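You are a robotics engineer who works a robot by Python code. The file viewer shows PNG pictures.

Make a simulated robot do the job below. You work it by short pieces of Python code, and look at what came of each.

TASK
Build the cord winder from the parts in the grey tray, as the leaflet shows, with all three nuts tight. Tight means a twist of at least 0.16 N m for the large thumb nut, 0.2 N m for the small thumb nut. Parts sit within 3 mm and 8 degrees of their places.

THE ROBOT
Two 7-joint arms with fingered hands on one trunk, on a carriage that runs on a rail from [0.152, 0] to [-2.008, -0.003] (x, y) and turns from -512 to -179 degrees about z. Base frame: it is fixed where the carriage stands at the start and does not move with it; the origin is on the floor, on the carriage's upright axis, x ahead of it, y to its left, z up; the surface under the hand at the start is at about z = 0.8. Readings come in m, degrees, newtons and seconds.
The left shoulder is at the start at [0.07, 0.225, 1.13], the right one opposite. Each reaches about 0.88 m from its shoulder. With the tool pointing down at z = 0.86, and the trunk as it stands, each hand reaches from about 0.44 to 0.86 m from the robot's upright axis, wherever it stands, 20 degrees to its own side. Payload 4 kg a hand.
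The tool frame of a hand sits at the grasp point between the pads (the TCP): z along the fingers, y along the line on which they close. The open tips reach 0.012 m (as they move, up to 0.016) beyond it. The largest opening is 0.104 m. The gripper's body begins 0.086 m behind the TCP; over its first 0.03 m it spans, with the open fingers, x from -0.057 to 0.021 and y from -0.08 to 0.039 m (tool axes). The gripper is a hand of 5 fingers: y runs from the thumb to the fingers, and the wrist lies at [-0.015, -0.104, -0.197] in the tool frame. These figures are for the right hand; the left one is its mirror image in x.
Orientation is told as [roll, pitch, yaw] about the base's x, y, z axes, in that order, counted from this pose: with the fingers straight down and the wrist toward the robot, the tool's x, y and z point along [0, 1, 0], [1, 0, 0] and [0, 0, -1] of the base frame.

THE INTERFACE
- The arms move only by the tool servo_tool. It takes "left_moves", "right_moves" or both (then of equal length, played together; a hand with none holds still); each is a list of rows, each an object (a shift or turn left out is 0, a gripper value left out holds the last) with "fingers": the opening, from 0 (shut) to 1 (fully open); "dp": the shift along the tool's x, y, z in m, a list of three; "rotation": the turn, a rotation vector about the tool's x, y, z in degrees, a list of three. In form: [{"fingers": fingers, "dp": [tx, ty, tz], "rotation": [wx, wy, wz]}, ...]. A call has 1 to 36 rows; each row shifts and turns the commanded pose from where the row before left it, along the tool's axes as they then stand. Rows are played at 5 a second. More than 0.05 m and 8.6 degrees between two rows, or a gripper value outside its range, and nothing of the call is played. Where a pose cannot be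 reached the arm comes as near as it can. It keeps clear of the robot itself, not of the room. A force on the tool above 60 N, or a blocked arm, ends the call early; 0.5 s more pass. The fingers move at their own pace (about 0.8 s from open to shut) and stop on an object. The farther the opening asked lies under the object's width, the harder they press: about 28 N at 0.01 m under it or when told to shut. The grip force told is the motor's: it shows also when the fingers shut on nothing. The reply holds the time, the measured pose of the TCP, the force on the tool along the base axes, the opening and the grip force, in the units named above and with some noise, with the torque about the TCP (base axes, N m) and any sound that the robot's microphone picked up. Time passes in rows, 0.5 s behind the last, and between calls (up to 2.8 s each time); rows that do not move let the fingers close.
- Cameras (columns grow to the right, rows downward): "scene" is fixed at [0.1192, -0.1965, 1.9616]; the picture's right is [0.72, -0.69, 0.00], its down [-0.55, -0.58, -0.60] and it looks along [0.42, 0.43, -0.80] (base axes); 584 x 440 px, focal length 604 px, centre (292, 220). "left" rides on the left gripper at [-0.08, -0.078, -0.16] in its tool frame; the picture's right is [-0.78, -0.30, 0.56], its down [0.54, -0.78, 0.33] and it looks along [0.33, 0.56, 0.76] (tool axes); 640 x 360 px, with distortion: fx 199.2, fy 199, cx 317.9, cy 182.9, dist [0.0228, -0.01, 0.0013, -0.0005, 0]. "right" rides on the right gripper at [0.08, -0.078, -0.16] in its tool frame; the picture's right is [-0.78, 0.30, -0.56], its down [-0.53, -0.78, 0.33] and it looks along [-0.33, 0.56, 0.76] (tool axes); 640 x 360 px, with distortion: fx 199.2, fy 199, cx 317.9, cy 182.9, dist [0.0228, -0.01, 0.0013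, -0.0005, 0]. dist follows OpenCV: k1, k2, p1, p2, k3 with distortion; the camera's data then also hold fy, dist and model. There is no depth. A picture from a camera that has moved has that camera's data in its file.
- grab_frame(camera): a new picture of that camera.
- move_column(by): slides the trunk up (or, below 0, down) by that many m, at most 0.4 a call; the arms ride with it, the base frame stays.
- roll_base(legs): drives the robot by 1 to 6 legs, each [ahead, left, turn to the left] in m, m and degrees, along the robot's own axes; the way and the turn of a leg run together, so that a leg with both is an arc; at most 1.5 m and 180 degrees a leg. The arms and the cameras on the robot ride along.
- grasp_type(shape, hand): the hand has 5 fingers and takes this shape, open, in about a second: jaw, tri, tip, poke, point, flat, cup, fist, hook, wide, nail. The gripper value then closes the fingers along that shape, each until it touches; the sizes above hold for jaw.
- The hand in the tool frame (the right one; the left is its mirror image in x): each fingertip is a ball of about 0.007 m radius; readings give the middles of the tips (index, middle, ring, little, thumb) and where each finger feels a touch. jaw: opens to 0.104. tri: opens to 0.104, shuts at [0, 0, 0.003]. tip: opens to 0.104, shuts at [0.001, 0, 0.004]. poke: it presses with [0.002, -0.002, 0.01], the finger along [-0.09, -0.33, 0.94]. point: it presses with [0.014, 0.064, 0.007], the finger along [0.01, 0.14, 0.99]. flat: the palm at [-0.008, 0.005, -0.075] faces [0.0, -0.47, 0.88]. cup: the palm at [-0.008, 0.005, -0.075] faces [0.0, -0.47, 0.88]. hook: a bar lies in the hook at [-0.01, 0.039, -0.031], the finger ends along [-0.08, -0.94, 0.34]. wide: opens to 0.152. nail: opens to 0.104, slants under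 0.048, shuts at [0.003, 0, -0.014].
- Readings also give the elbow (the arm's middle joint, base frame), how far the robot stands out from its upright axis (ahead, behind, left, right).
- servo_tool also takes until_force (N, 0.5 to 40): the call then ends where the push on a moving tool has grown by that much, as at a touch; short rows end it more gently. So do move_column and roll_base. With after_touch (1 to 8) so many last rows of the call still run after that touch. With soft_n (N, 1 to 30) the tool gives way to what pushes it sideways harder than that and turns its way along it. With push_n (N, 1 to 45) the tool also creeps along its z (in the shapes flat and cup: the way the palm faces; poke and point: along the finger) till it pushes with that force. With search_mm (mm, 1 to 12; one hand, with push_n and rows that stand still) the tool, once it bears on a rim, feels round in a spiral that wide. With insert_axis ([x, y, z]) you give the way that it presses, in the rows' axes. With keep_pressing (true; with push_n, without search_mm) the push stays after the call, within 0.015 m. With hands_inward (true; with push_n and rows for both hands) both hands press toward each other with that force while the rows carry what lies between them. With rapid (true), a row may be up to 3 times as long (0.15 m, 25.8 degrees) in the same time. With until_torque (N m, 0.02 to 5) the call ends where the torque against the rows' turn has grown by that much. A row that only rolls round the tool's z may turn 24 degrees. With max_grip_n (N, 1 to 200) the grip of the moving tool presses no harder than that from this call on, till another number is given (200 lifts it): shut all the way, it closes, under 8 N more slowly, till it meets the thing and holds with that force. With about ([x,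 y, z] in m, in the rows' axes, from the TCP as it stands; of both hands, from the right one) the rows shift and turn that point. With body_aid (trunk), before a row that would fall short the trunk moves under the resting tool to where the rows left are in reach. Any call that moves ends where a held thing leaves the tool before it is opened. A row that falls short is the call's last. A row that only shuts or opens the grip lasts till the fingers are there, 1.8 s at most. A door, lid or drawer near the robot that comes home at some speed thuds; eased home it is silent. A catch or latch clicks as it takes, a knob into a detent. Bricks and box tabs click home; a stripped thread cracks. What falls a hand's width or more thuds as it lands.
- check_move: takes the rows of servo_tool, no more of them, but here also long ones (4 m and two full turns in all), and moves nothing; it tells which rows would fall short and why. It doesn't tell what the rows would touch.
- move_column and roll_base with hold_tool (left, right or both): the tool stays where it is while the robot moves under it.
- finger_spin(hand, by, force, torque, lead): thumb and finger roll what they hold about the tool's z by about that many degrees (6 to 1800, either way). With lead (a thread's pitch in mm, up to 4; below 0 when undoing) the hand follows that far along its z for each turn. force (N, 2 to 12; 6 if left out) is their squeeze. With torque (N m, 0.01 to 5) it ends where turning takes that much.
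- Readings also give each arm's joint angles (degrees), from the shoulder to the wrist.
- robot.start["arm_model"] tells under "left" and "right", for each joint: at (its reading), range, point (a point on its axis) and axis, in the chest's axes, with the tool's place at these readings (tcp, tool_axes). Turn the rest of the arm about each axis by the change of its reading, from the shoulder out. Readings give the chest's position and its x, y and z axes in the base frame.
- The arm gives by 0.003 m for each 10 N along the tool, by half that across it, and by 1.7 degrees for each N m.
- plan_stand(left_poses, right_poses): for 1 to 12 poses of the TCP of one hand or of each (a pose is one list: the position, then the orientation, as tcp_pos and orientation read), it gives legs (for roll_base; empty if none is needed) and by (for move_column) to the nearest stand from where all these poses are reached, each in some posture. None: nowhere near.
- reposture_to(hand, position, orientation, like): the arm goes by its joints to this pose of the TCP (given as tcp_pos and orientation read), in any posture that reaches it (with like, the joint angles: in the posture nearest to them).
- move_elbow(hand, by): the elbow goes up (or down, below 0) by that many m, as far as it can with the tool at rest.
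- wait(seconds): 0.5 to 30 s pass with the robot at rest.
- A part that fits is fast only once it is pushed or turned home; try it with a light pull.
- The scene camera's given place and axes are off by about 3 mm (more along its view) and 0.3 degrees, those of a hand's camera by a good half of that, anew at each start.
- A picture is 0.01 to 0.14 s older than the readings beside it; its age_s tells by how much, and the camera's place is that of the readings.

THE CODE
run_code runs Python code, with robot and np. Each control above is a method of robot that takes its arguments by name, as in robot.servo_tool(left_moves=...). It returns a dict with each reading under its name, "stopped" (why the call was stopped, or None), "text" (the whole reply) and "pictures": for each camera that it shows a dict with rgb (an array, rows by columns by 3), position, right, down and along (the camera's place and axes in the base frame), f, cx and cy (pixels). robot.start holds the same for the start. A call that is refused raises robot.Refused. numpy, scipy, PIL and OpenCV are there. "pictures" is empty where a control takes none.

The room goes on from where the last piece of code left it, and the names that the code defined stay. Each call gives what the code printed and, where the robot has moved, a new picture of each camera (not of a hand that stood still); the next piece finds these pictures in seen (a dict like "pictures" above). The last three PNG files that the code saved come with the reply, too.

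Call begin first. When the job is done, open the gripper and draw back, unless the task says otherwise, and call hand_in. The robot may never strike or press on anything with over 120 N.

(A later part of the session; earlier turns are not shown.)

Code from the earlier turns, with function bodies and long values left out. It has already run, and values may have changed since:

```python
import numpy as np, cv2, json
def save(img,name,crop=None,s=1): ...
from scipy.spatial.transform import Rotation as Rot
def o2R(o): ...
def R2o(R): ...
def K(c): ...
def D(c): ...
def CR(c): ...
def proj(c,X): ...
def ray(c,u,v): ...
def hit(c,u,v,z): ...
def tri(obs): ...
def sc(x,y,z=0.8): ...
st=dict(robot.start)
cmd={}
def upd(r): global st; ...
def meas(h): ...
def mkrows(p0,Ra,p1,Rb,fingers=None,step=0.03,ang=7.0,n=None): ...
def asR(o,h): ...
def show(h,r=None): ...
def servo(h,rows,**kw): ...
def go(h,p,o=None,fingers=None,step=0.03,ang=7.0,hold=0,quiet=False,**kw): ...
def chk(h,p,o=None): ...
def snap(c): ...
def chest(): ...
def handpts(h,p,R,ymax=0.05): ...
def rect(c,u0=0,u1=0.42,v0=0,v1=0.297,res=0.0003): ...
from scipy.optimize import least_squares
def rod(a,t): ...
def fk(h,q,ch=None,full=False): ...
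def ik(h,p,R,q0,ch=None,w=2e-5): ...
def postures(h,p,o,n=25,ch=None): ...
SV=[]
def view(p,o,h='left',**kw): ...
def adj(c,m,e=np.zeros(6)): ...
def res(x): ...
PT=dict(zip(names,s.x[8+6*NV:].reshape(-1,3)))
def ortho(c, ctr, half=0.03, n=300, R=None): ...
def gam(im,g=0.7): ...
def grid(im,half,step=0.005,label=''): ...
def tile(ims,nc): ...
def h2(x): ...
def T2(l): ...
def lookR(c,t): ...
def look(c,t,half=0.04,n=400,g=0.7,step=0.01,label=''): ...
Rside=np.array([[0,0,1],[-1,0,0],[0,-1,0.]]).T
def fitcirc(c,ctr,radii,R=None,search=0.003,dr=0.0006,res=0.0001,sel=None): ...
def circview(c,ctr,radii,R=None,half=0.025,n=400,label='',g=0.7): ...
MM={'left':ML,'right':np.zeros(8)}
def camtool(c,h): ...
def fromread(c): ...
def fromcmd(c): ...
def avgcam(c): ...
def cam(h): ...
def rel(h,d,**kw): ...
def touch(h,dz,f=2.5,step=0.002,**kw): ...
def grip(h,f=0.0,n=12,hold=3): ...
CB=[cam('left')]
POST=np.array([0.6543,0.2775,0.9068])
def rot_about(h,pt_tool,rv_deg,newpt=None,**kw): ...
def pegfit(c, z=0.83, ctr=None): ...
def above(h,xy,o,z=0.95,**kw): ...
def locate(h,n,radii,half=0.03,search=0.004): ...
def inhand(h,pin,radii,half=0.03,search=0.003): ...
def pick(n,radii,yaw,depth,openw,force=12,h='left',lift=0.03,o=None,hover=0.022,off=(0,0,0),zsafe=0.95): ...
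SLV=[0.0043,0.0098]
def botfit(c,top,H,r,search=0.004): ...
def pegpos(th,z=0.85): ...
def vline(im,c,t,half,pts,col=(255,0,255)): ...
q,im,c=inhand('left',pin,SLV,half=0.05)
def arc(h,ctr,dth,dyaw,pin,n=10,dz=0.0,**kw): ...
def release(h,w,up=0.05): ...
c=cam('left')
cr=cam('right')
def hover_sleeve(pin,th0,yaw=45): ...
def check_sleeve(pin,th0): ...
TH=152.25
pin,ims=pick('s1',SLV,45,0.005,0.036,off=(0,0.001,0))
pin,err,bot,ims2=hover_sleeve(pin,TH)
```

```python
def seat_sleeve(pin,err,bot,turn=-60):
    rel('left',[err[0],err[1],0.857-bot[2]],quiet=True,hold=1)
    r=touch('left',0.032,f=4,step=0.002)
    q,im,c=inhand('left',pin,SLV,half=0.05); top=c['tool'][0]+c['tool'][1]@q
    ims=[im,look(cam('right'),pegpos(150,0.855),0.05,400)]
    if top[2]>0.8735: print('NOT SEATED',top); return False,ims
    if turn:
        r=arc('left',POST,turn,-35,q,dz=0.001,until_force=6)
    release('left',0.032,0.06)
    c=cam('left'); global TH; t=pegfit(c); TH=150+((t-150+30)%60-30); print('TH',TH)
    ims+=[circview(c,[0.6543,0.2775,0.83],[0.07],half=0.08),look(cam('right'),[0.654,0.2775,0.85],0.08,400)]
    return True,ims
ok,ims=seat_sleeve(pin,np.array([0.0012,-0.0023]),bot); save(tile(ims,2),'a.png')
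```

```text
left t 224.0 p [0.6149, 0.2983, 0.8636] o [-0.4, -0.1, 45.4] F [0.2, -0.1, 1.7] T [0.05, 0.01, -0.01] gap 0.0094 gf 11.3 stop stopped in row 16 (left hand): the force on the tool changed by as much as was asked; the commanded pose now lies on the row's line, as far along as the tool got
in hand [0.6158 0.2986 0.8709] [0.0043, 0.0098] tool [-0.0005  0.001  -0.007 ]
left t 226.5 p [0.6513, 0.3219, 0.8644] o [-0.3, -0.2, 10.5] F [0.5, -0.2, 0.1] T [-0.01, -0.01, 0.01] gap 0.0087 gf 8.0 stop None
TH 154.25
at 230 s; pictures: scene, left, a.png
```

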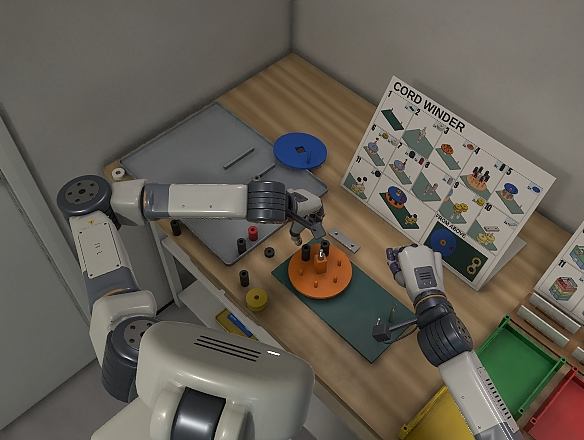

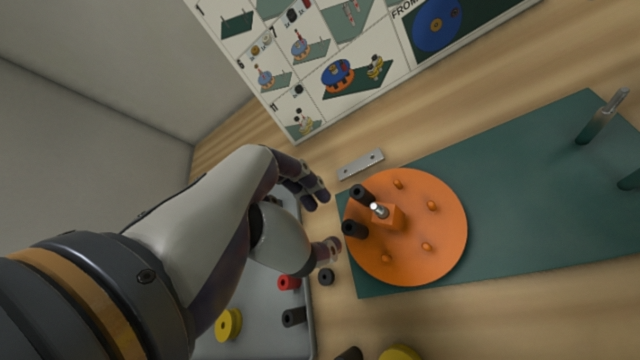

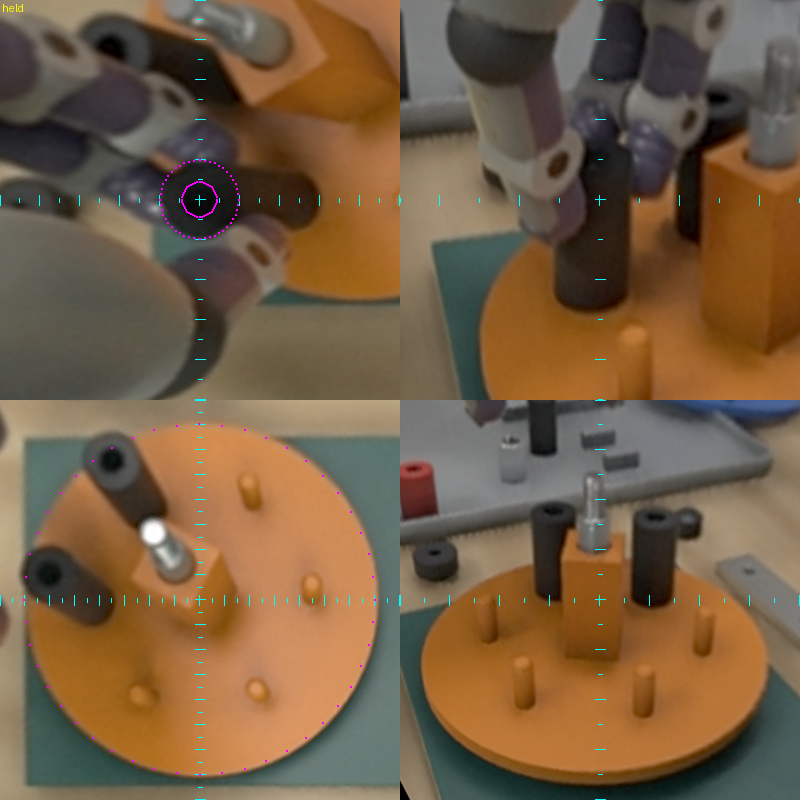

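```python
pin,ims=pick('s3',SLV,30,0.004,0.036,off=(0,0.001,0))
pin,err,bot,ims2=hover_sleeve(pin,TH,yaw=62); save(tile(ims+ims2,3),'a.png')
```

```text
s3 seen [0.7146 0.5218 0.8475] [0.0041, 0.0096] shift [ 0.3 -0.6  0. ] tool-cmd [ 0.3 -1.1 -0.3]
left t 238.3 p [0.7139, 0.5199, 0.8422] o [0.1, 0.2, 30.0] F [-1.2, 1.3, 0.2] T [0.01, 0.02, -0.01] gap 0.0099 gf 11.8 stop None
[[-0.0085, 0.0092, 0.0056], [0.0089, 0.0106, 0.0038], [0.0253, -0.0071, -0.0626], [0.0362, -0.0058, -0.0683], [-0.0001, -0.0155, 0.0032]] [('left_touch', [[-0.0051, 0.0063, 0.0035], [0.005, 0.0078, 0.004], None, None, [0.0011, -0.0102, 0.0027]])]
in hand [0.713  0.5212 0.8475] [0.0043, 0.0094] tool [ 0.0012 -0.0008 -0.0046]
left t 239.6 p [0.7138, 0.5202, 0.8739] o [0.1, 0.3, 30.0] F [0.2, 0.0, 0.3] T [0.02, -0.05, 0.02] gap 0.0099 gf 12.0 stop None
in hand [0.7122 0.5213 0.8782] [0.0043, 0.0094] tool [ 0.0013 -0.0009 -0.0046]
in hand [0.6133 0.2964 0.9057] [0.0043, 0.0092] tool [ 0.0011 -0.0011 -0.0046]
top [0.6133 0.2964 0.9057] bot [0.6114 0.2973 0.8647] ctr [0.6533 0.2773 0.83  ] [0.0703] th 151.0 peg [0.6139 0.2991] ERR mm [2.5 1.8]
at 245 s; pictures: scene, left, a.png
```

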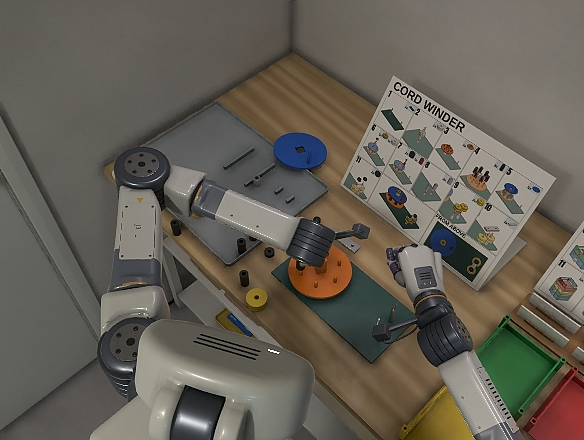

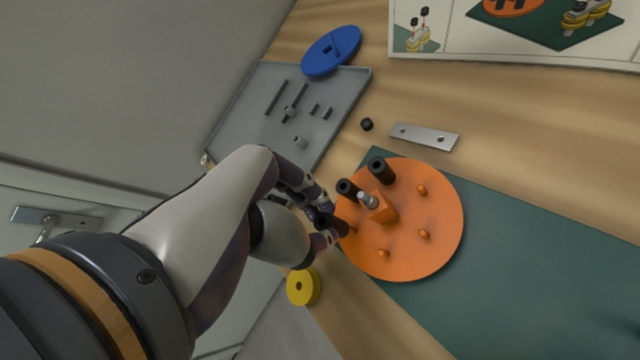

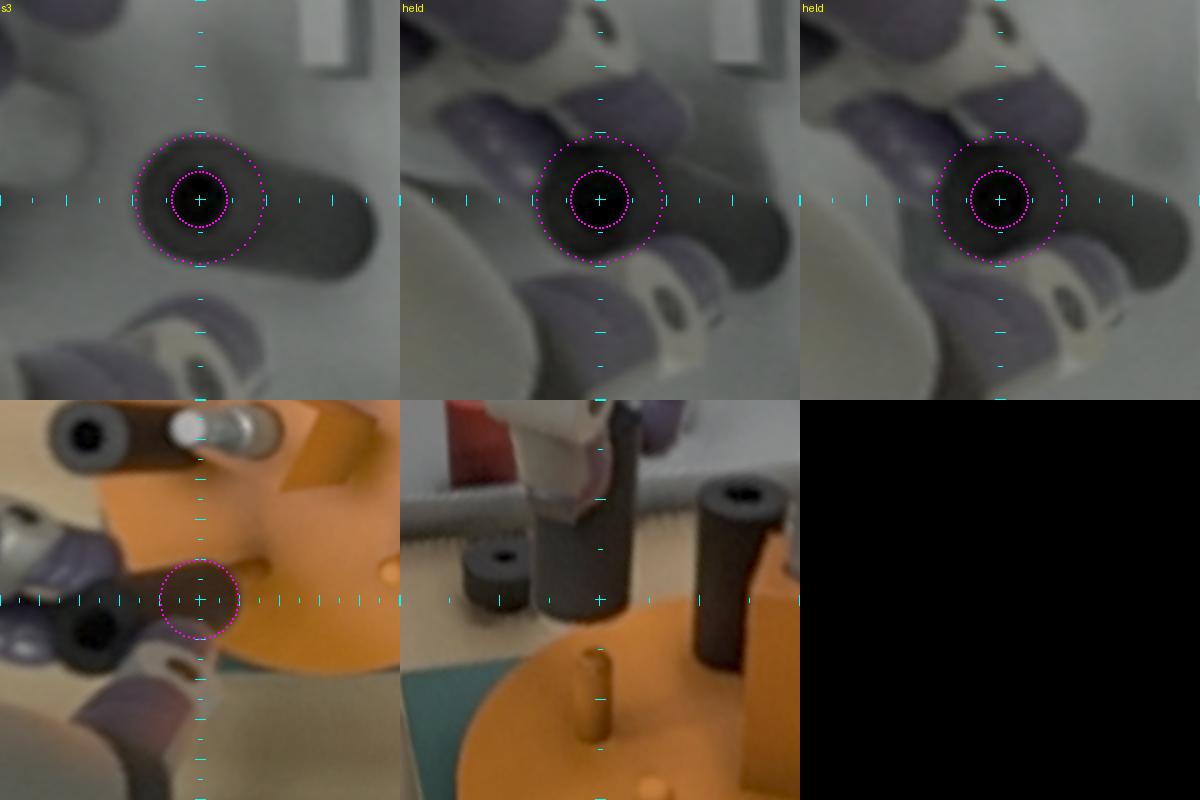

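```python
ok,ims3=seat_sleeve(pin,np.array([0.0025,0.0012]),bot); save(tile(ims3,2),'b.png')
if ok:
    pin,ims=pick('s5',SLV,85,0.004,0.034,off=(0,0.001,0))
    pin,err,bot,ims2=hover_sleeve(pin,TH,yaw=62); save(tile(ims+ims2,3),'a.png')
```

```text
left t 249.0 p [0.6161, 0.2986, 0.8665] o [0.3, 0.2, 61.6] F [-0.7, -0.7, 0.9] T [0.02, 0.01, -0.01] gap 0.0101 gf 12.0 stop stopped in row 16 (left hand): the force on the tool changed by as much as was asked; the commanded pose now lies on the row's line, as far along as the tool got
in hand [0.6144 0.2978 0.8715] [0.0041, 0.0092] tool [ 0.0013 -0.0012 -0.0046]
left t 251.4 p [0.6538, 0.3226, 0.8678] o [0.3, 0.1, 27.0] F [0.3, -0.5, -0.5] T [0.03, 0.01, 0.02] gap 0.0102 gf 12.2 stop None
TH 148.5
s5 seen [0.5694 0.4461 0.8449] [0.0039, 0.01] shift [-2.4  0.1  0. ] tool-cmd [-0.3  0.6 -0.5]
left t 262.5 p [0.5692, 0.4433, 0.8409] o [-0.1, -0.1, 85.0] F [-0.8, 0.5, -0.3] T [0.01, 0.01, 0.0] gap 0.0104 gf 8.2 stop None
[[-0.0091, 0.012, 0.0036], [0.0095, 0.0103, 0.0041], [0.0254, -0.0077, -0.0622], [0.0359, -0.0075, -0.0676], [-0.0004, -0.0153, 0.003]] [('left_touch', [[-0.0075, 0.0083, 0.0041], [0.0045, 0.0059, 0.0047], None, None, [-0.0009, -0.0098, 0.0025]])]
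in hand [0.5699 0.4445 0.8449] [0.0041, 0.0102] tool [-0.0003  0.0008 -0.0042]
left t 263.9 p [0.569, 0.4443, 0.872] o [-0.1, -0.1, 85.0] F [0.3, 0.2, 0.3] T [-0.07, 0.0, 0.0] gap 0.0103 gf 8.6 stop None
in hand [0.5692 0.4451 0.8767] [0.0041, 0.01] tool [-0.0002  0.0008 -0.0042]
in hand [0.617  0.3006 0.9059] [0.0043, 0.0096] tool [-0.0007  0.0004 -0.0042]
top [0.617  0.3006 0.9059] bot [0.6158 0.3021 0.8649] ctr [0.6531 0.2769 0.83  ] [0.0705] th 151.25 peg [0.6136 0.2985] ERR mm [-2.2 -3.5]
at 269 s; pictures: scene, left, b.png, a.png
```

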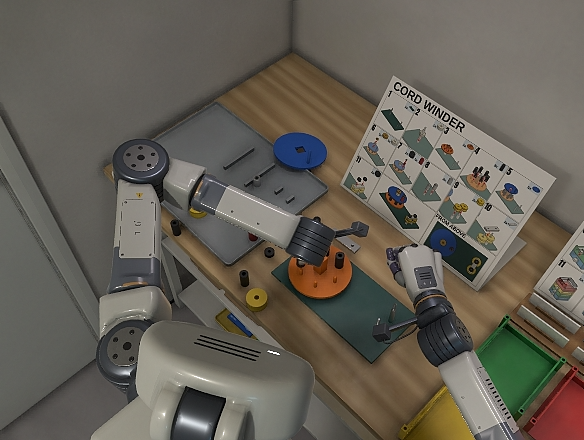

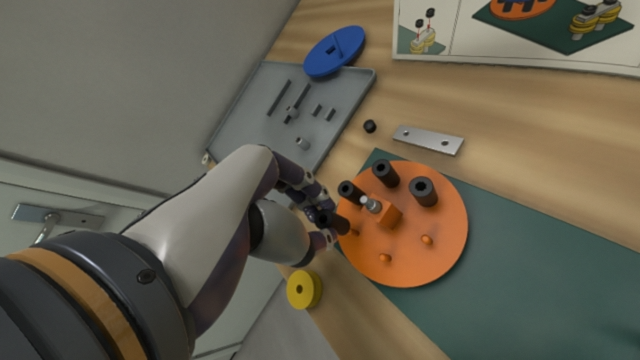

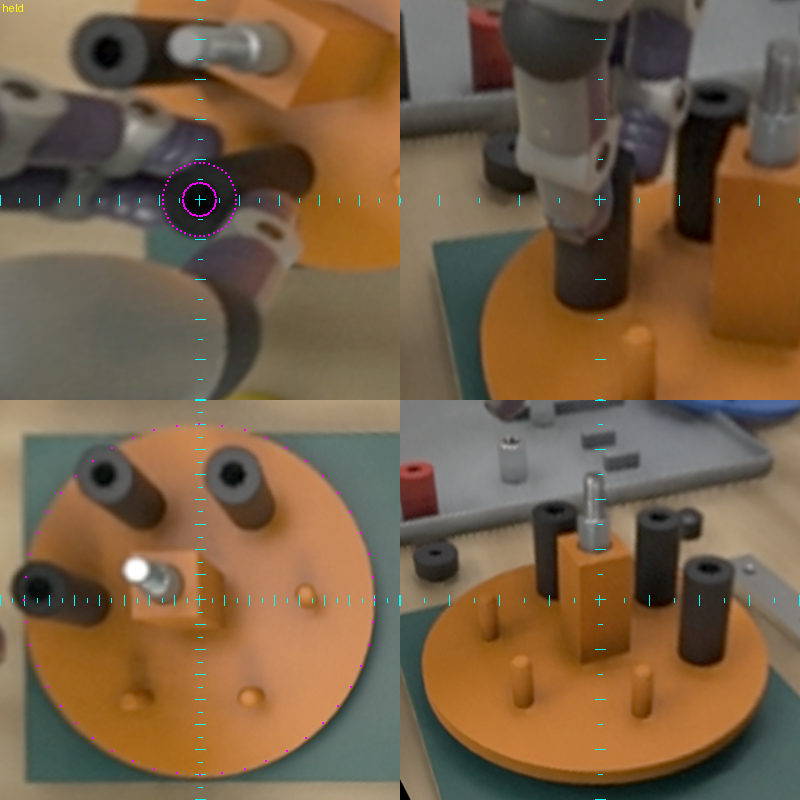

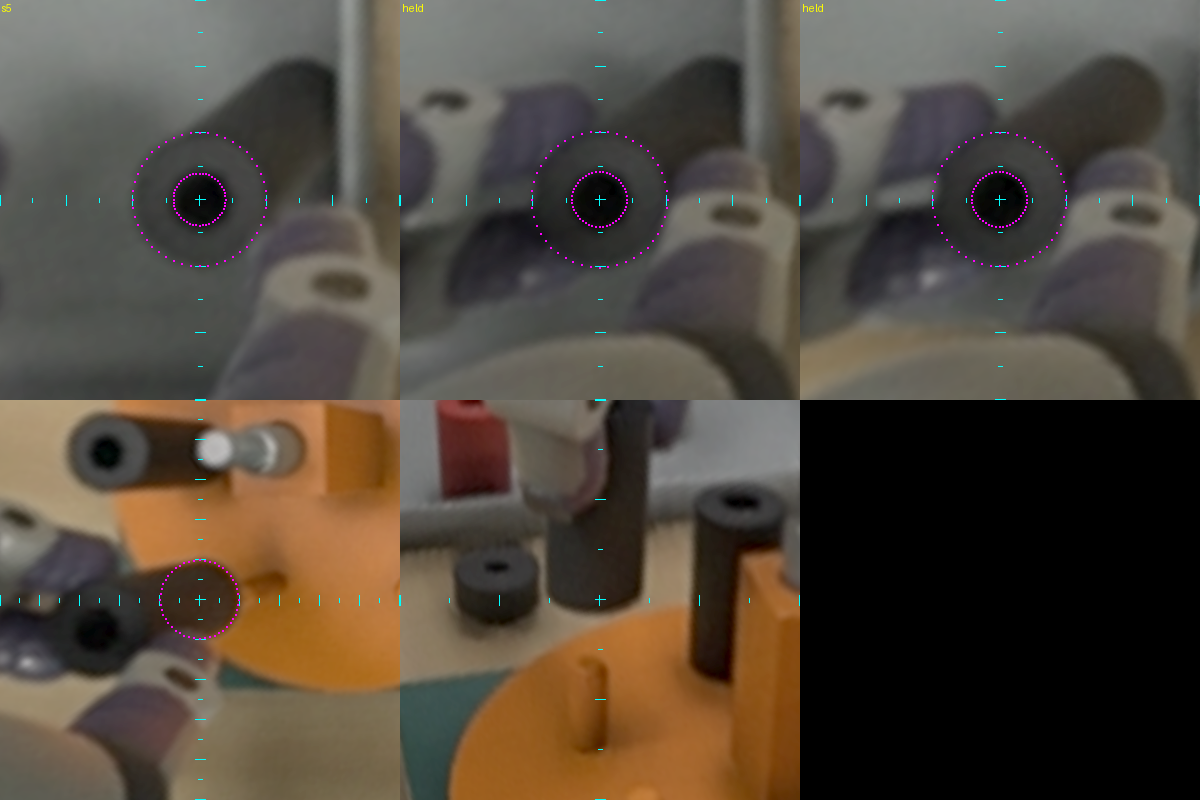

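```python
ok,ims3=seat_sleeve(pin,np.array([-0.002,-0.003]),bot); save(tile(ims3,2),'b.png')
if ok:
    print(chk('left',[0.522,0.38,0.87],[0,0,45]))
    pin,ims=pick('s6',SLV,45,0.005,0.036,off=(0,0.001,0)); print(st['left_joint angles'])
    pin,err,bot,ims2=hover_sleeve(pin,TH,yaw=62); save(tile(ims+ims2,3),'a.png')
```

```text
left t 273.7 p [0.6138, 0.2987, 0.8642] o [0.1, -0.1, 62.2] F [0.5, -0.8, 1.2] T [-0.03, -0.04, -0.02] gap 0.0092 gf 12.2 stop stopped in row 16 (left hand): the force on the tool changed by as much as was asked; the commanded pose now lies on the row's line, as far along as the tool got
in hand [0.6146 0.2992 0.8678] [0.0043, 0.0098] tool [-0.0004  0.0006 -0.0042]
left t 276.2 p [0.6531, 0.3225, 0.864] o [0.1, -0.3, 27.4] F [-0.2, -0.3, 1.4] T [-0.01, 0.0, -0.01] gap 0.0094 gf 8.8 stop None
TH 156.75
every row is in reach
left fingertips at the last pose, as now bent (base frame): [[0.545, 0.388, 0.865], [0.533, 0.4, 0.865], [0.499, 0.391, 0.924], [0.491, 0.398, 0.931], [0.505, 0.361, 0.866]]
s6 seen [0.5204 0.3799 0.8435] [0.0041, 0.0096] shift [-1.9  0.2  0. ] tool-cmd [-0.3 -1.7  0.9]
left t 287.2 p [0.5196, 0.3793, 0.8375] o [-0.2, -0.2, 45.0] F [-1.3, 0.1, 1.0] T [-0.01, -0.01, 0.02] gap 0.0111 gf 8.5 stop None
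[[-0.0093, 0.0113, 0.0046], [0.0091, 0.0117, 0.0037], [0.0255, -0.0072, -0.0628], [0.0359, -0.008, -0.0681], [0.0002, -0.0152, 0.0035]] [('left_touch', [[-0.0076, 0.0071, 0.0041], [0.0055, 0.0058, 0.0035], None, None, [-0.0018, -0.0103, 0.0023]])]
in hand [0.5198 0.3781 0.8435] [0.0043, 0.0096] tool [-0.0012 -0.0007 -0.0063]
left t 288.6 p [0.5201, 0.3801, 0.8665] o [-0.2, -0.2, 45.0] F [0.1, 0.1, 0.6] T [-0.03, 0.02, 0.02] gap 0.0118 gf 8.3 stop None
in hand [0.52   0.3782 0.8733] [0.0043, 0.0096] tool [-0.0012 -0.0006 -0.0063]
[93.5, 87.9, -111.5, 142.2, 39.2, -87.4, 105.2]
in hand [0.6125 0.2936 0.9049] [0.0043, 0.0096] tool [-0.0014 -0.0009 -0.0063]
top [0.6125 0.2936 0.9049] bot [0.6107 0.2951 0.8639] ctr [0.6527 0.2763 0.83  ] [0.0705] th 157.75 peg [0.6111 0.2933] ERR mm [ 0.4 -1.7]
at 293 s; pictures: scene, left, b.png, a.png
```

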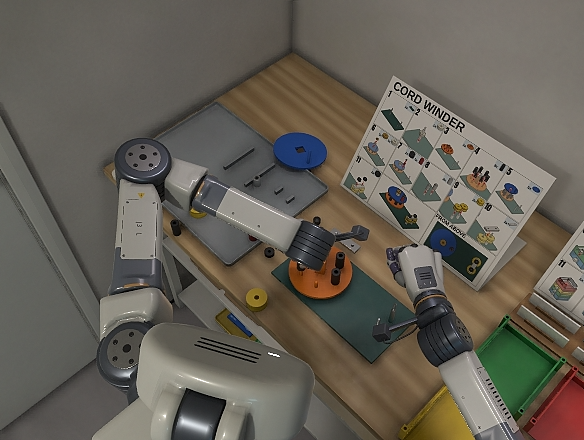

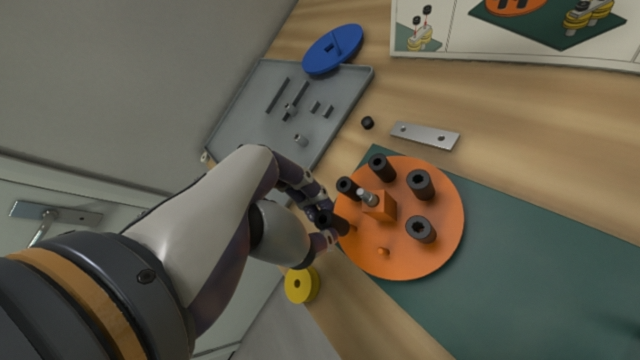

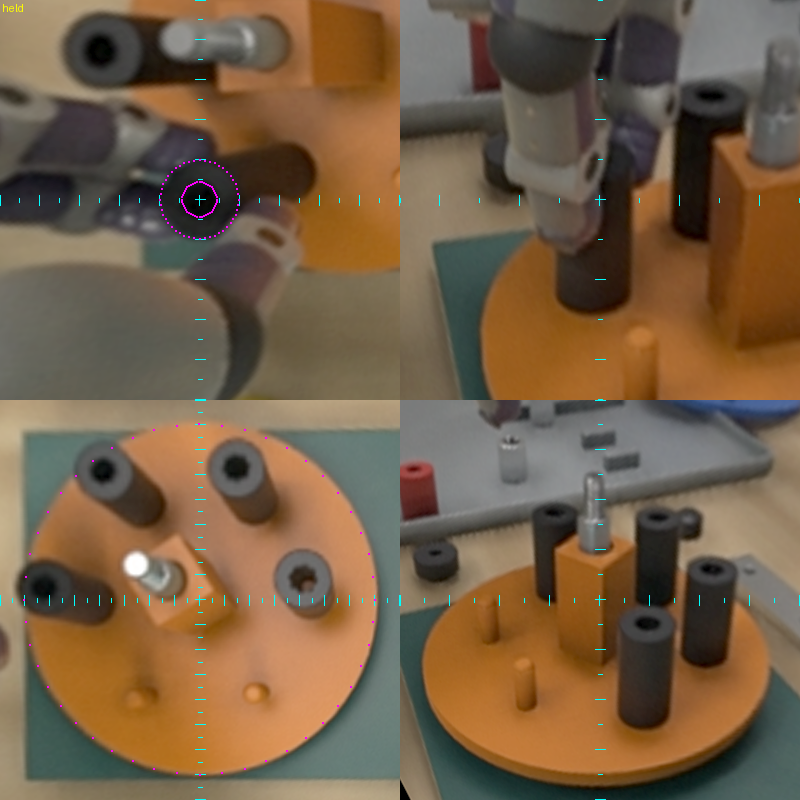

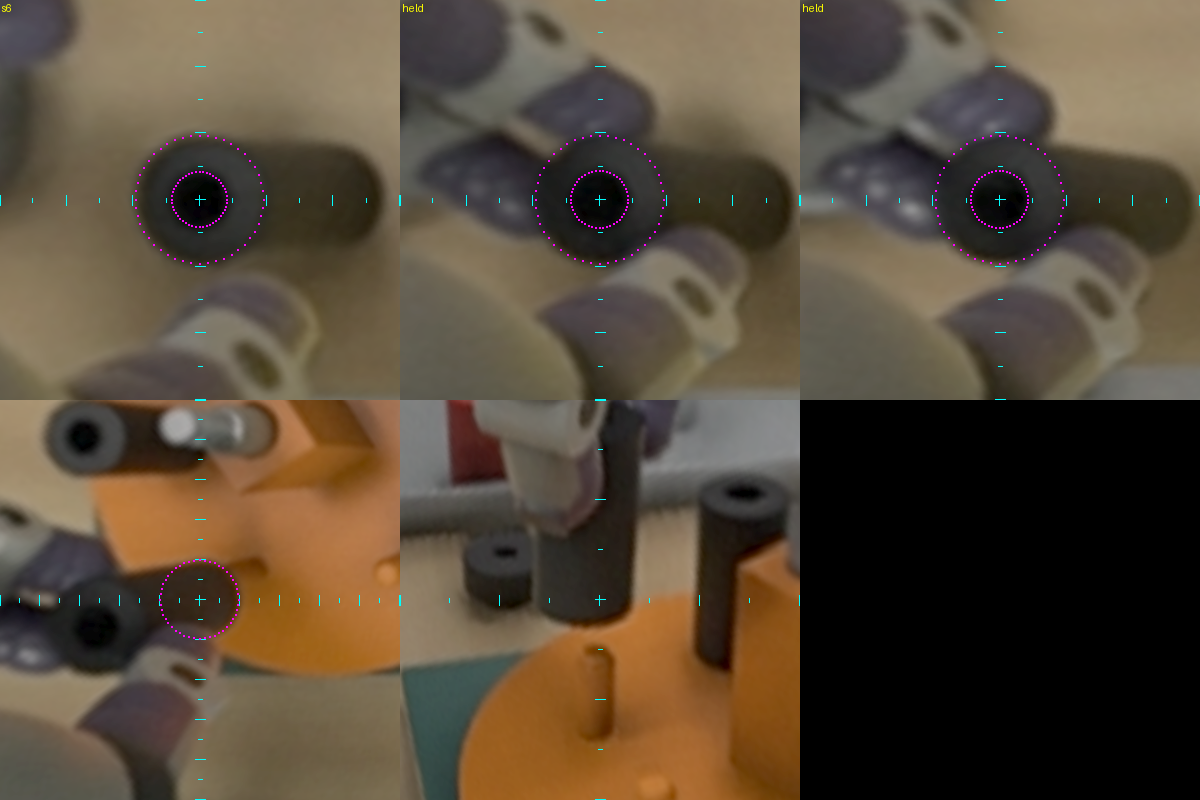

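```python
NS=4
def pegfit(c,z=0.830,ctr=None):
    ctr=POST[:2] if ctr is None else ctr; out=[]
    for k in range(NS):
        a=np.radians(91-60*k); p0=np.r_[ctr+0.045*np.array([np.cos(a),np.sin(a)]),0.870]
        p1,rr=fitcirc(c,p0,SLV,search=0.005,res=0.0002); d=p1[:2]-ctr; out.append(((np.degrees(np.arctan2(d[1],d[0]))+60*k)%360-60,np.linalg.norm(d)))
    print('sleeves',np.array(out).round(4).tolist()); return float(np.median([o[0] for o in out]))
rel('left',[0.0026,0.0025,-0.002],hold=3)
pin,err,bot,ims2=check_sleeve(pin,151); save(tile(ims2,2),'a.png',s=1.5)
```

```text
left t 294.3 p [0.6145, 0.2983, 0.8969] o [-0.1, -0.2, 62.2] F [0.4, -0.4, -0.5] T [0.02, -0.05, 0.06] gap 0.0119 gf 8.5 stop None
in hand [0.6147 0.2968 0.9029] [0.0043, 0.0096] tool [-0.0014 -0.001  -0.0063]
sleeves [[31.8202, 0.0436], [31.8357, 0.0447], [31.4273, 0.0444], [32.0828, 0.0436]]
top [0.6147 0.2968 0.9029] bot [0.6129 0.2985 0.8619] ctr [0.6523 0.2771 0.83  ] [0.0705] th 151.82794168716265 peg [0.6126 0.2983] ERR mm [-0.3 -0.1]
at 294 s; pictures: scene, a.png
```

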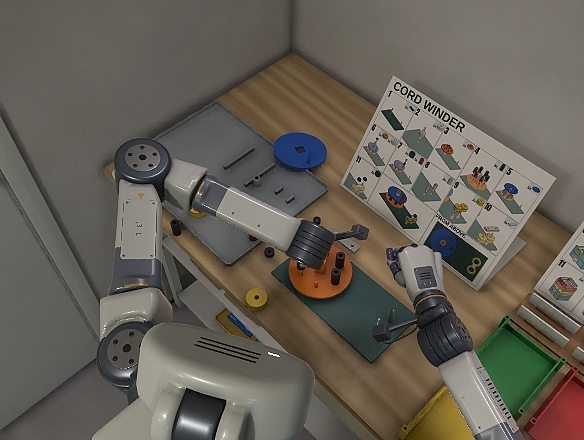

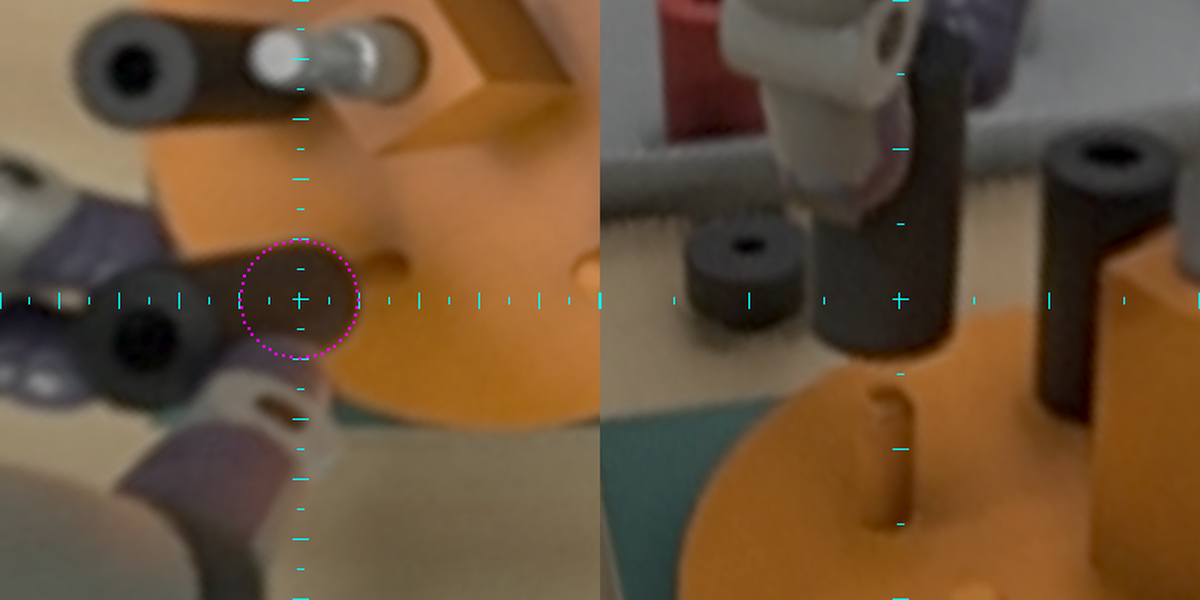

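```python
NS=5
ok,ims3=seat_sleeve(pin,np.array([0.0003,0.0]),bot); save(tile(ims3,2),'b.png')
PT['s4']=hit(adj(avgcam(SV[3]),MM['left']),h2(812),h2(604),0.8435); print(PT['s4'])
if ok:
    pin,ims=pick('s4',SLV,60,0.005,0.036,off=(0,0.001,0)); print(st['left_joint angles'])
    pin,err,bot,ims2=hover_sleeve(pin,TH,yaw=62); save(tile(ims+ims2,3),'a.png')
```

```text
left t 298.6 p [0.6136, 0.2984, 0.8651] o [-0.2, -0.3, 62.2] F [-1.0, 0.5, 2.1] T [0.03, -0.03, -0.01] gap 0.0088 gf 11.9 stop stopped in row 16 (left hand): the force on the tool changed by as much as was asked; the commanded pose now lies on the row's line, as far along as the tool got
in hand [0.6156 0.2978 0.8719] [0.0041, 0.0094] tool [-0.0012  0.0003 -0.0063]
left t 301.1 p [0.6528, 0.3237, 0.8653] o [-0.5, -0.3, 27.0] F [-0.3, 1.5, 0.5] T [0.05, 0.02, 0.0] gap 0.0067 gf 8.4 stop None
sleeves [[28.4327, 0.0444], [29.1691, 0.0451], [31.1679, 0.0461], [31.5227, 0.0446], [31.6002, 0.0427]]
TH 151.16785240490782
[0.4966 0.5932 0.8435]
s4 seen [0.4951 0.5948 0.8435] [0.0041, 0.0098] shift [-1.5  1.6  0. ] tool-cmd [1.7 1.  0.2]
left t 313.1 p [0.4944, 0.592, 0.8372] o [0.2, 0.2, 59.9] F [-0.4, -0.6, 1.1] T [0.02, -0.03, -0.05] gap 0.0088 gf 10.2 stop None
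[[-0.0096, 0.0104, 0.005], [0.0097, 0.0087, 0.0026], [0.0249, -0.0072, -0.0628], [0.0358, -0.0067, -0.068], [0.001, -0.0161, 0.003]] [('left_touch', [[-0.0074, 0.0063, 0.0051], [0.0062, 0.0051, 0.0036], None, None, [-0.0006, -0.01, 0.0025]])]
in hand [0.4935 0.5918 0.8435] [0.0041, 0.0098] tool [ 0.0006 -0.0007 -0.0063]
left t 314.5 p [0.4959, 0.5926, 0.8657] o [0.2, 0.2, 59.9] F [0.4, -0.4, 0.1] T [0.0, 0.01, -0.01] gap 0.0087 gf 12.3 stop None
in hand [0.4948 0.5921 0.8726] [0.0041, 0.0096] tool [ 0.0004 -0.0014 -0.0063]
[108.6, 111.2, -115.1, 119.8, 44.9, -75.8, 75.9]
in hand [0.615  0.2998 0.9032] [0.0041, 0.0094] tool [ 0.0004 -0.0019 -0.0063]
sleeves [[30.4973, 0.0444], [30.4177, 0.0438], [30.6253, 0.0445], [29.9809, 0.044], [30.0962, 0.0434]]
top [0.615  0.2998 0.9032] bot [0.613  0.3005 0.8622] ctr [0.6529 0.2771 0.83  ] [0.0703] th 150.41771612556698 peg [0.6138 0.2993] ERR mm [ 0.7 -1.2]
at 320 s; pictures: scene, left, b.png, a.png
```

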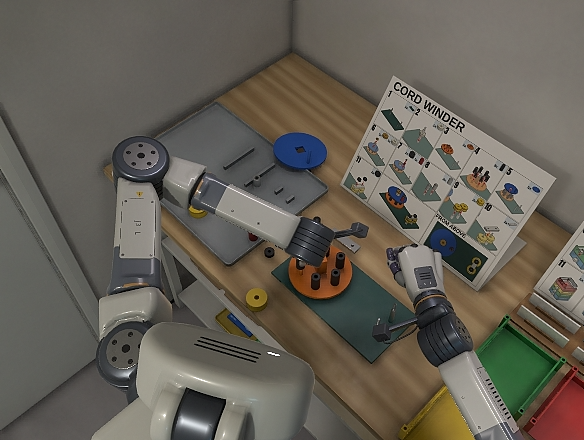

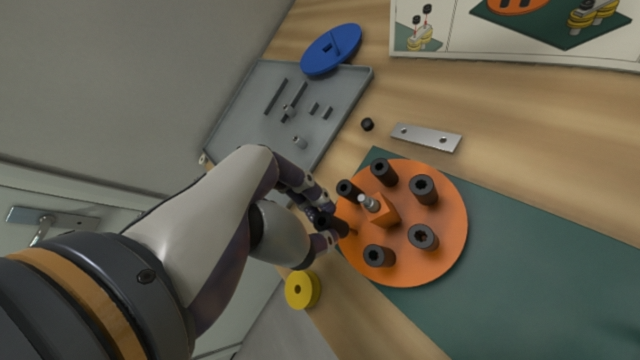

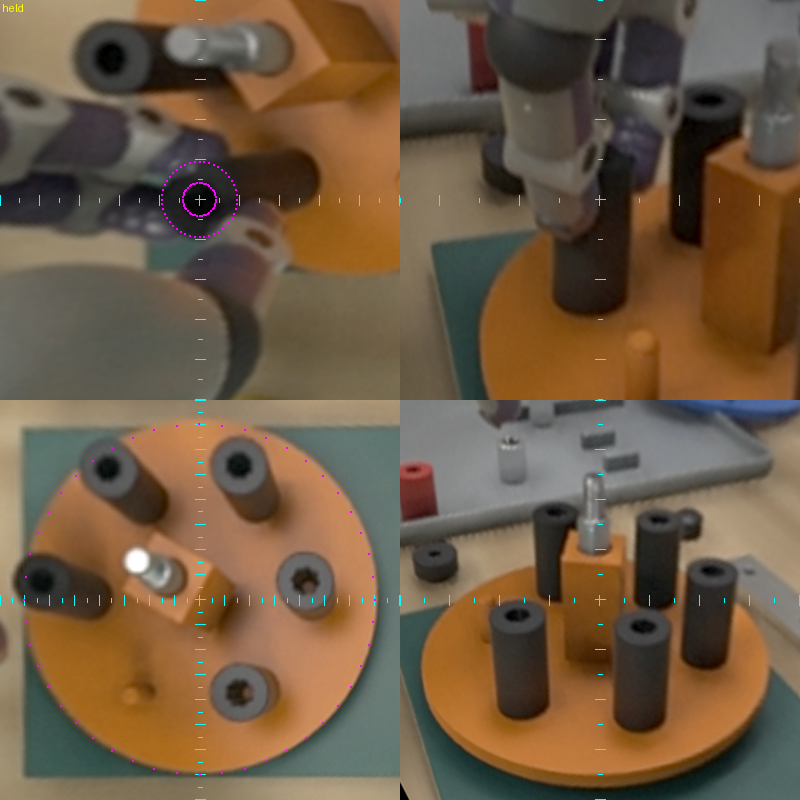

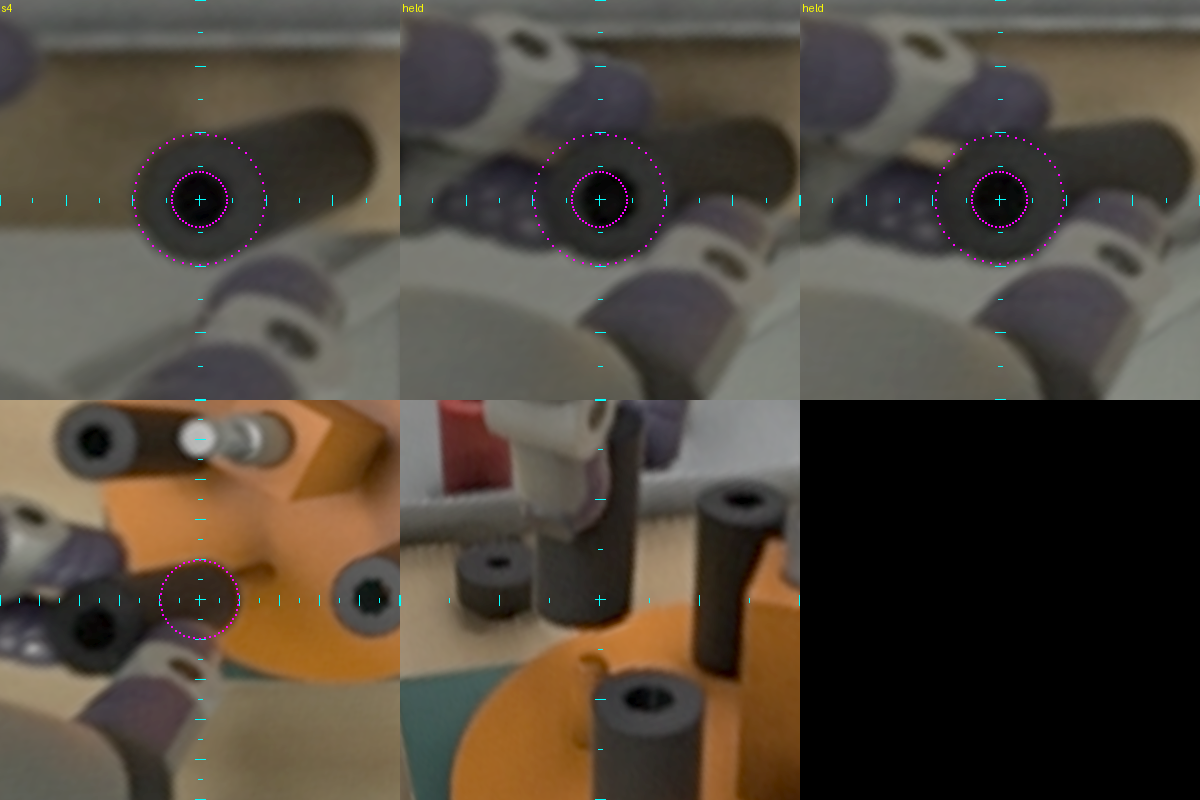

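```python
NS=6
ok,ims3=seat_sleeve(pin,np.array([0.0009,-0.001]),bot); save(tile(ims3,2),'b.png',s=1.3)
```

```text
left t 325.1 p [0.6172, 0.2995, 0.8658] o [0.2, 0.2, 61.8] F [-1.6, 1.7, 1.6] T [0.05, 0.0, 0.0] gap 0.0053 gf 11.9 stop stopped in row 16 (left hand): the force on the tool changed by as much as was asked; the commanded pose now lies on the row's line, as far along as the tool got
in hand [0.616  0.2993 0.8724] [0.0039, 0.0092] tool [ 0.001  -0.0009 -0.0063]
left t 327.6 p [0.6556, 0.3212, 0.8644] o [0.0, 0.0, 26.8] F [-0.9, 0.2, 0.5] T [0.06, 0.01, 0.01] gap 0.0059 gf 11.9 stop None
sleeves [[33.394, 0.0437], [31.9985, 0.0434], [30.2745, 0.0428], [29.9813, 0.0448], [30.1757, 0.0453], [32.4728, 0.0446]]
TH 151.1364999226217
at 331 s; pictures: scene, left, b.png
```

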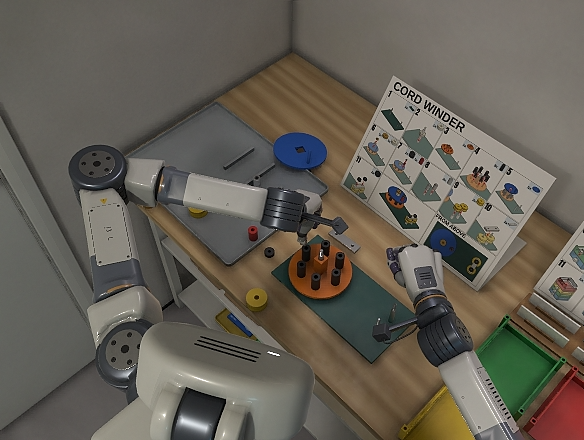

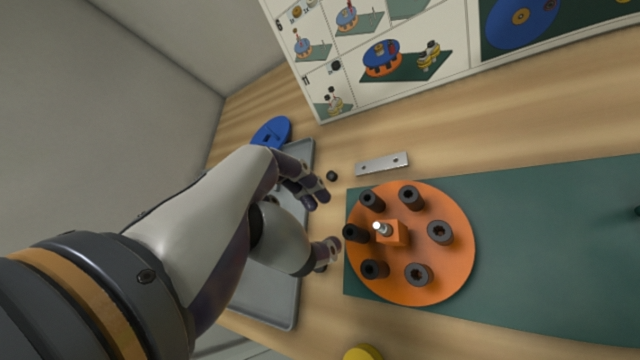

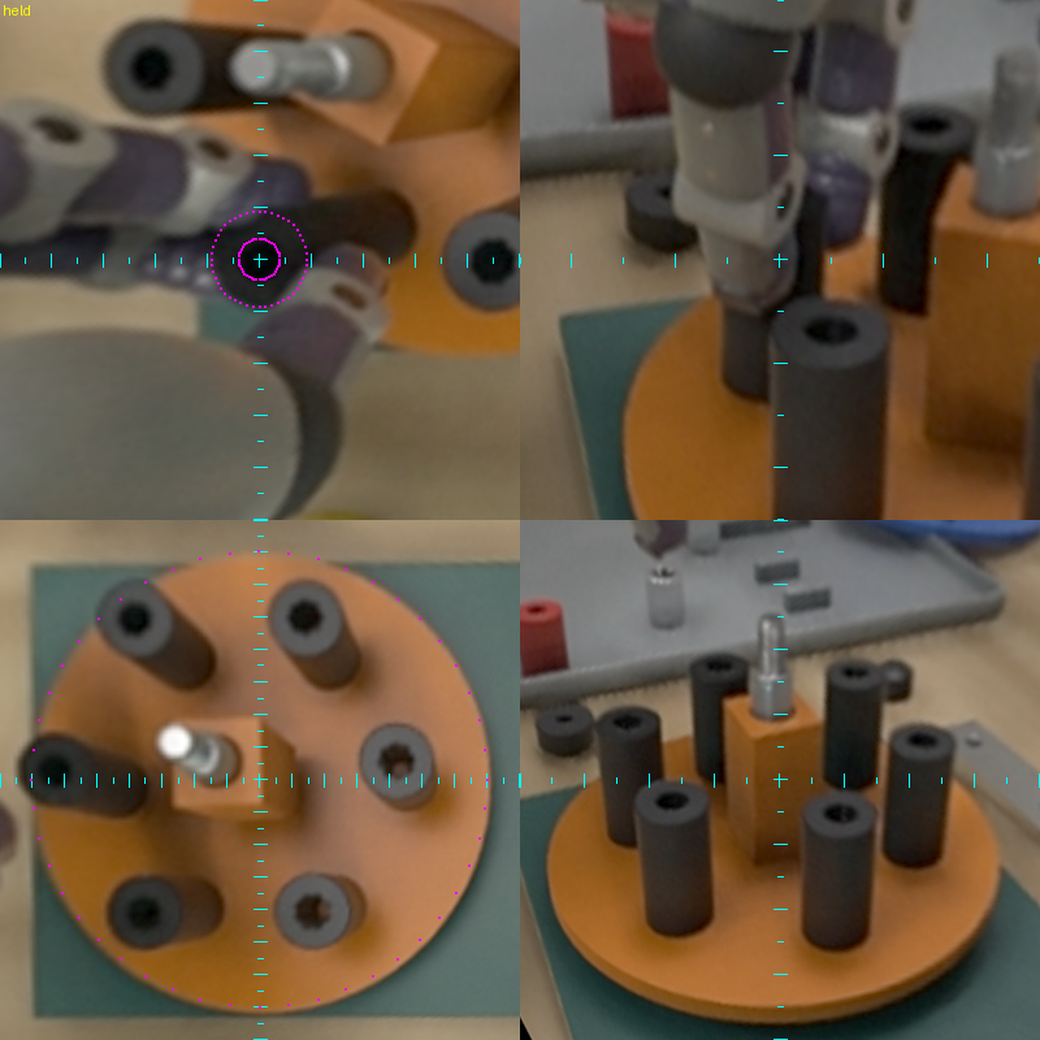

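```python
def bluecont(c,ctr,up=4,rad=0.09):
    im=cv2.resize(c['rgb'].astype(np.float32),None,fx=up,fy=up,interpolation=cv2.INTER_CUBIC)
    s_=(im[...,2]-im[...,0])/(im[...,2]+im[...,0]+12); m=(s_>0.27).astype(np.uint8)
    n,lab,stt,cen=cv2.connectedComponentsWithStats(m); uv=(proj(c,[ctr])[0]+.5)*up-.5
    d=np.linalg.norm(cen-uv,axis=1)+1e5*(stt[:,4]<2500); d[0]=1e9; k=d.argmin()
    cs,_=cv2.findContours((lab==k).astype(np.uint8),cv2.RETR_EXTERNAL,cv2.CHAIN_APPROX_NONE); P_=(max(cs,key=len)[:,0,:]+.5)/up-.5
    P_=P_[(P_[:,0]>2)&(P_[:,0]<c['rgb'].shape[1]-3)&(P_[:,1]>2)&(P_[:,1]<c['rgb'].shape[0]-3)]
    return P_[::8]
def discpts(x,r=0.07,t=0.006,n=90):
    R=Rot.from_rotvec([x[3],x[4],0]).as_matrix(); a=np.linspace(0,2*np.pi,n,endpoint=False); C_=np.c_[r*np.cos(a),r*np.sin(a),0*a]
    return np.r_[C_,C_-[0,0,t]]@R.T+x[:3]
def hulldist(uv,P_):
    h=uv[cv2.convexHull(uv.astype(np.float32),returnPoints=False).ravel()]; e=np.roll(h,-1,0)-h; n=np.c_[e[:,1],-e[:,0]]; n/=np.linalg.norm(n,axis=1)[:,None]+1e-12
    if ((h.mean(0)-h)*n).sum(1).mean()>0: n=-n
    return (P_@n.T-(h*n).sum(1)).max(1)
def fitdisc(cs,x0,r=0.07):
    Ps=[bluecont(c,x0[:3]) for c in cs]
    f=lambda x:np.concatenate([hulldist(proj(c,discpts(x,r)),P_) for c,P_ in zip(cs,Ps)])
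    s_=least_squares(f,x0,loss='soft_l1',f_scale=1.0,x_scale=[.001,.001,.001,.01,.01],diff_step=None)
    s_=least_squares(f,s_.x,loss='cauchy',f_scale=0.4,x_scale=[.001,.001,.001,.01,.01])
    print('disc',s_.x[:3],np.degrees(s_.x[3:]),'med res',np.median(np.abs(s_.fun)).round(2)); return s_.x
SVb=[adj(avgcam(c),MM[c['h']]) for c in SV]
BX=fitdisc([SVb[i] for i in (3,4,5,6,8)]+CB,np.array([0.882,0.575,0.82,0,0.2]))
BR=Rot.from_rotvec([BX[3],BX[4],0]).as_matrix()
save(tile([grid(gam(ortho(c,BX[:3],0.085,600,BR)),0.085,0.01) for c in (SVb[5],CB[0])],2),'a.png')
print(discpts(BX)[:,2].min(),discpts(BX)[:,2].max())
print(tri([(SVb[5],h2(989),h2(337)),(SVb[4],h2(783),h2(222)),(SVb[3],h2(668),h2(164)),(SVb[8],h2(670),h2(126))]))
print(tri([(SVb[5],h2(985),h2(369)),(SVb[4],h2(794),h2(252)),(SVb[3],h2(687),h2(191)),(SVb[8],h2(686),h2(157))]))
upd(robot.grasp_type(shape='wide',hand='left'))
for f in (1.0,0.95,0.9,0.85):
    r=servo('left',[{'fingers':f}]+[{}]*3); print(f,r['left_finger_gap'],r['left_fingertips'])
```

```text
disc [0.8847 0.5754 0.8173] [0.2348 9.5673] med res 0.28
0.7997179374072656 0.828903183693728
(array([0.8712, 0.5272, 0.859 ]), [[1.4, 0.1], [-0.5, -0.8], [-0.1, -0.1], [-0.1, 1.0]])
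(array([0.8647, 0.5276, 0.8239]), [[0.1, -0.4], [0.9, -0.2], [-0.3, 0.2], [-0.2, 0.2]])
1.0 0.1518 [[-0.0059, 0.0833, -0.0153], [0.0104, 0.0827, -0.0128], [0.0279, 0.084, -0.017], [0.0462, 0.078, -0.0377], [-0.0004, -0.0828, -0.0163]]
0.95 0.145 [[-0.0064, 0.0779, -0.0105], [0.0115, 0.0787, -0.0102], [0.0277, 0.0804, -0.0132], [0.0452, 0.0751, -0.0337], [-0.0002, -0.0802, -0.0115]]
0.9 0.1376 [[-0.0065, 0.0755, -0.0073], [0.011, 0.0761, -0.0074], [0.0287, 0.0767, -0.0103], [0.0441, 0.0723, -0.0306], [0.0001, -0.0759, -0.0075]]
0.85 0.1283 [[-0.0058, 0.0708, -0.0053], [0.0112, 0.0713, -0.0038], [0.0271, 0.0712, -0.0068], [0.0425, 0.0687, -0.0278], [0.0001, -0.072, -0.0054]]
at 338 s; pictures: scene, left, a.png
```

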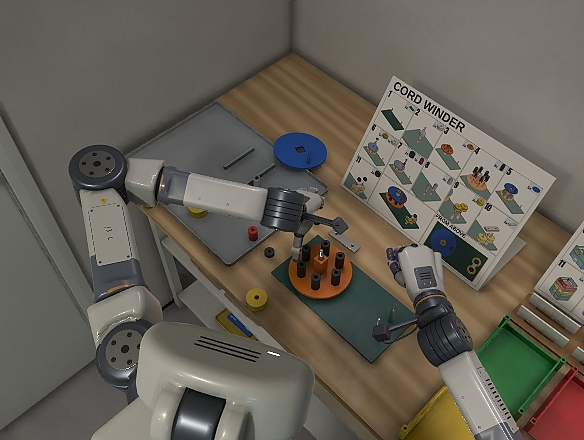

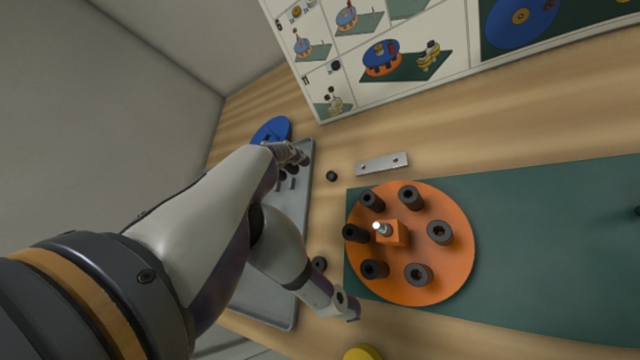

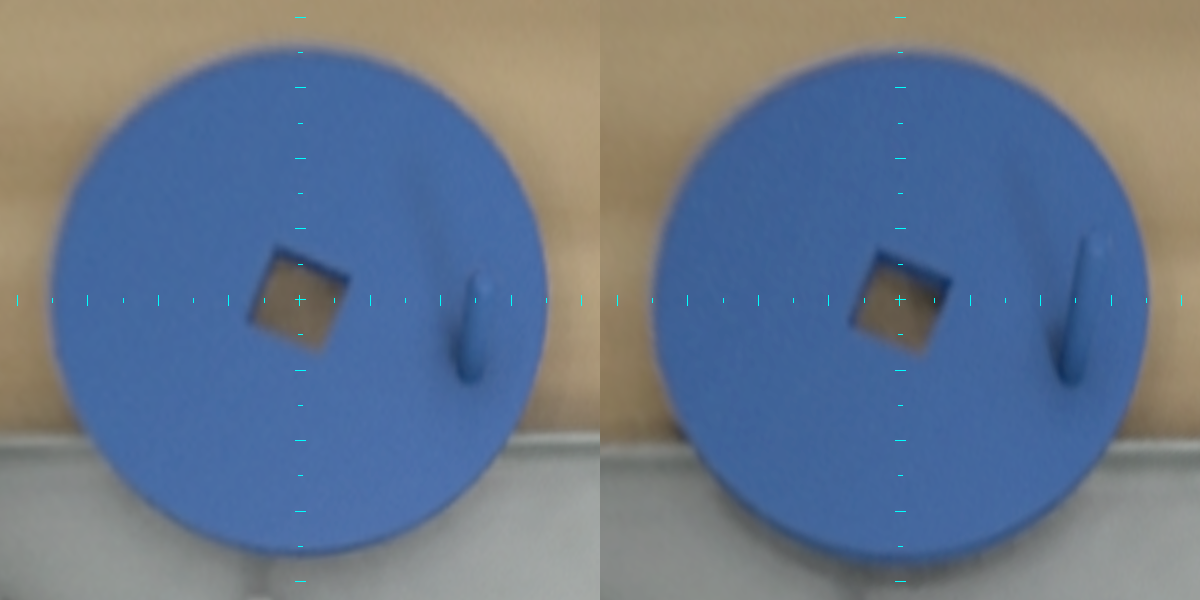

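```python
go('left',[0.64,0.30,0.96],[0,0,0])
ims=[]
for f in (1.0,0.89):
    r=servo('left',[{'fingers':f}]+[{}]*3); c=snap('right'); print(r['left_finger_gap'],r['left_fingertips'])
    ims.append(grid(gam(ortho(c,meas('left')[0]+[0,0,0.03],0.11,660,Rside),0.6),0.11,0.01,str(f))[150:520])
save(tile(ims,1),'a.png',s=1.6)
```

```text
left t 339.0 p [0.6412, 0.3005, 0.9567] o [0.2, -0.3, 0.2] F [0.5, 0.5, 0.5] T [-0.01, 0.0, -0.02] gap 0.1283 gf 0.0 stop None
0.1519 [[-0.0065, 0.0814, -0.0145], [0.0106, 0.0827, -0.0125], [0.0281, 0.0837, -0.0171], [0.0457, 0.0781, -0.0375], [0.0007, -0.0842, -0.0147]]
0.1358 [[-0.0059, 0.0743, -0.0078], [0.0111, 0.0753, -0.0058], [0.0268, 0.0752, -0.0097], [0.0443, 0.0711, -0.0312], [0.0003, -0.0754, -0.008]]
at 342 s; pictures: scene, left, a.png
```

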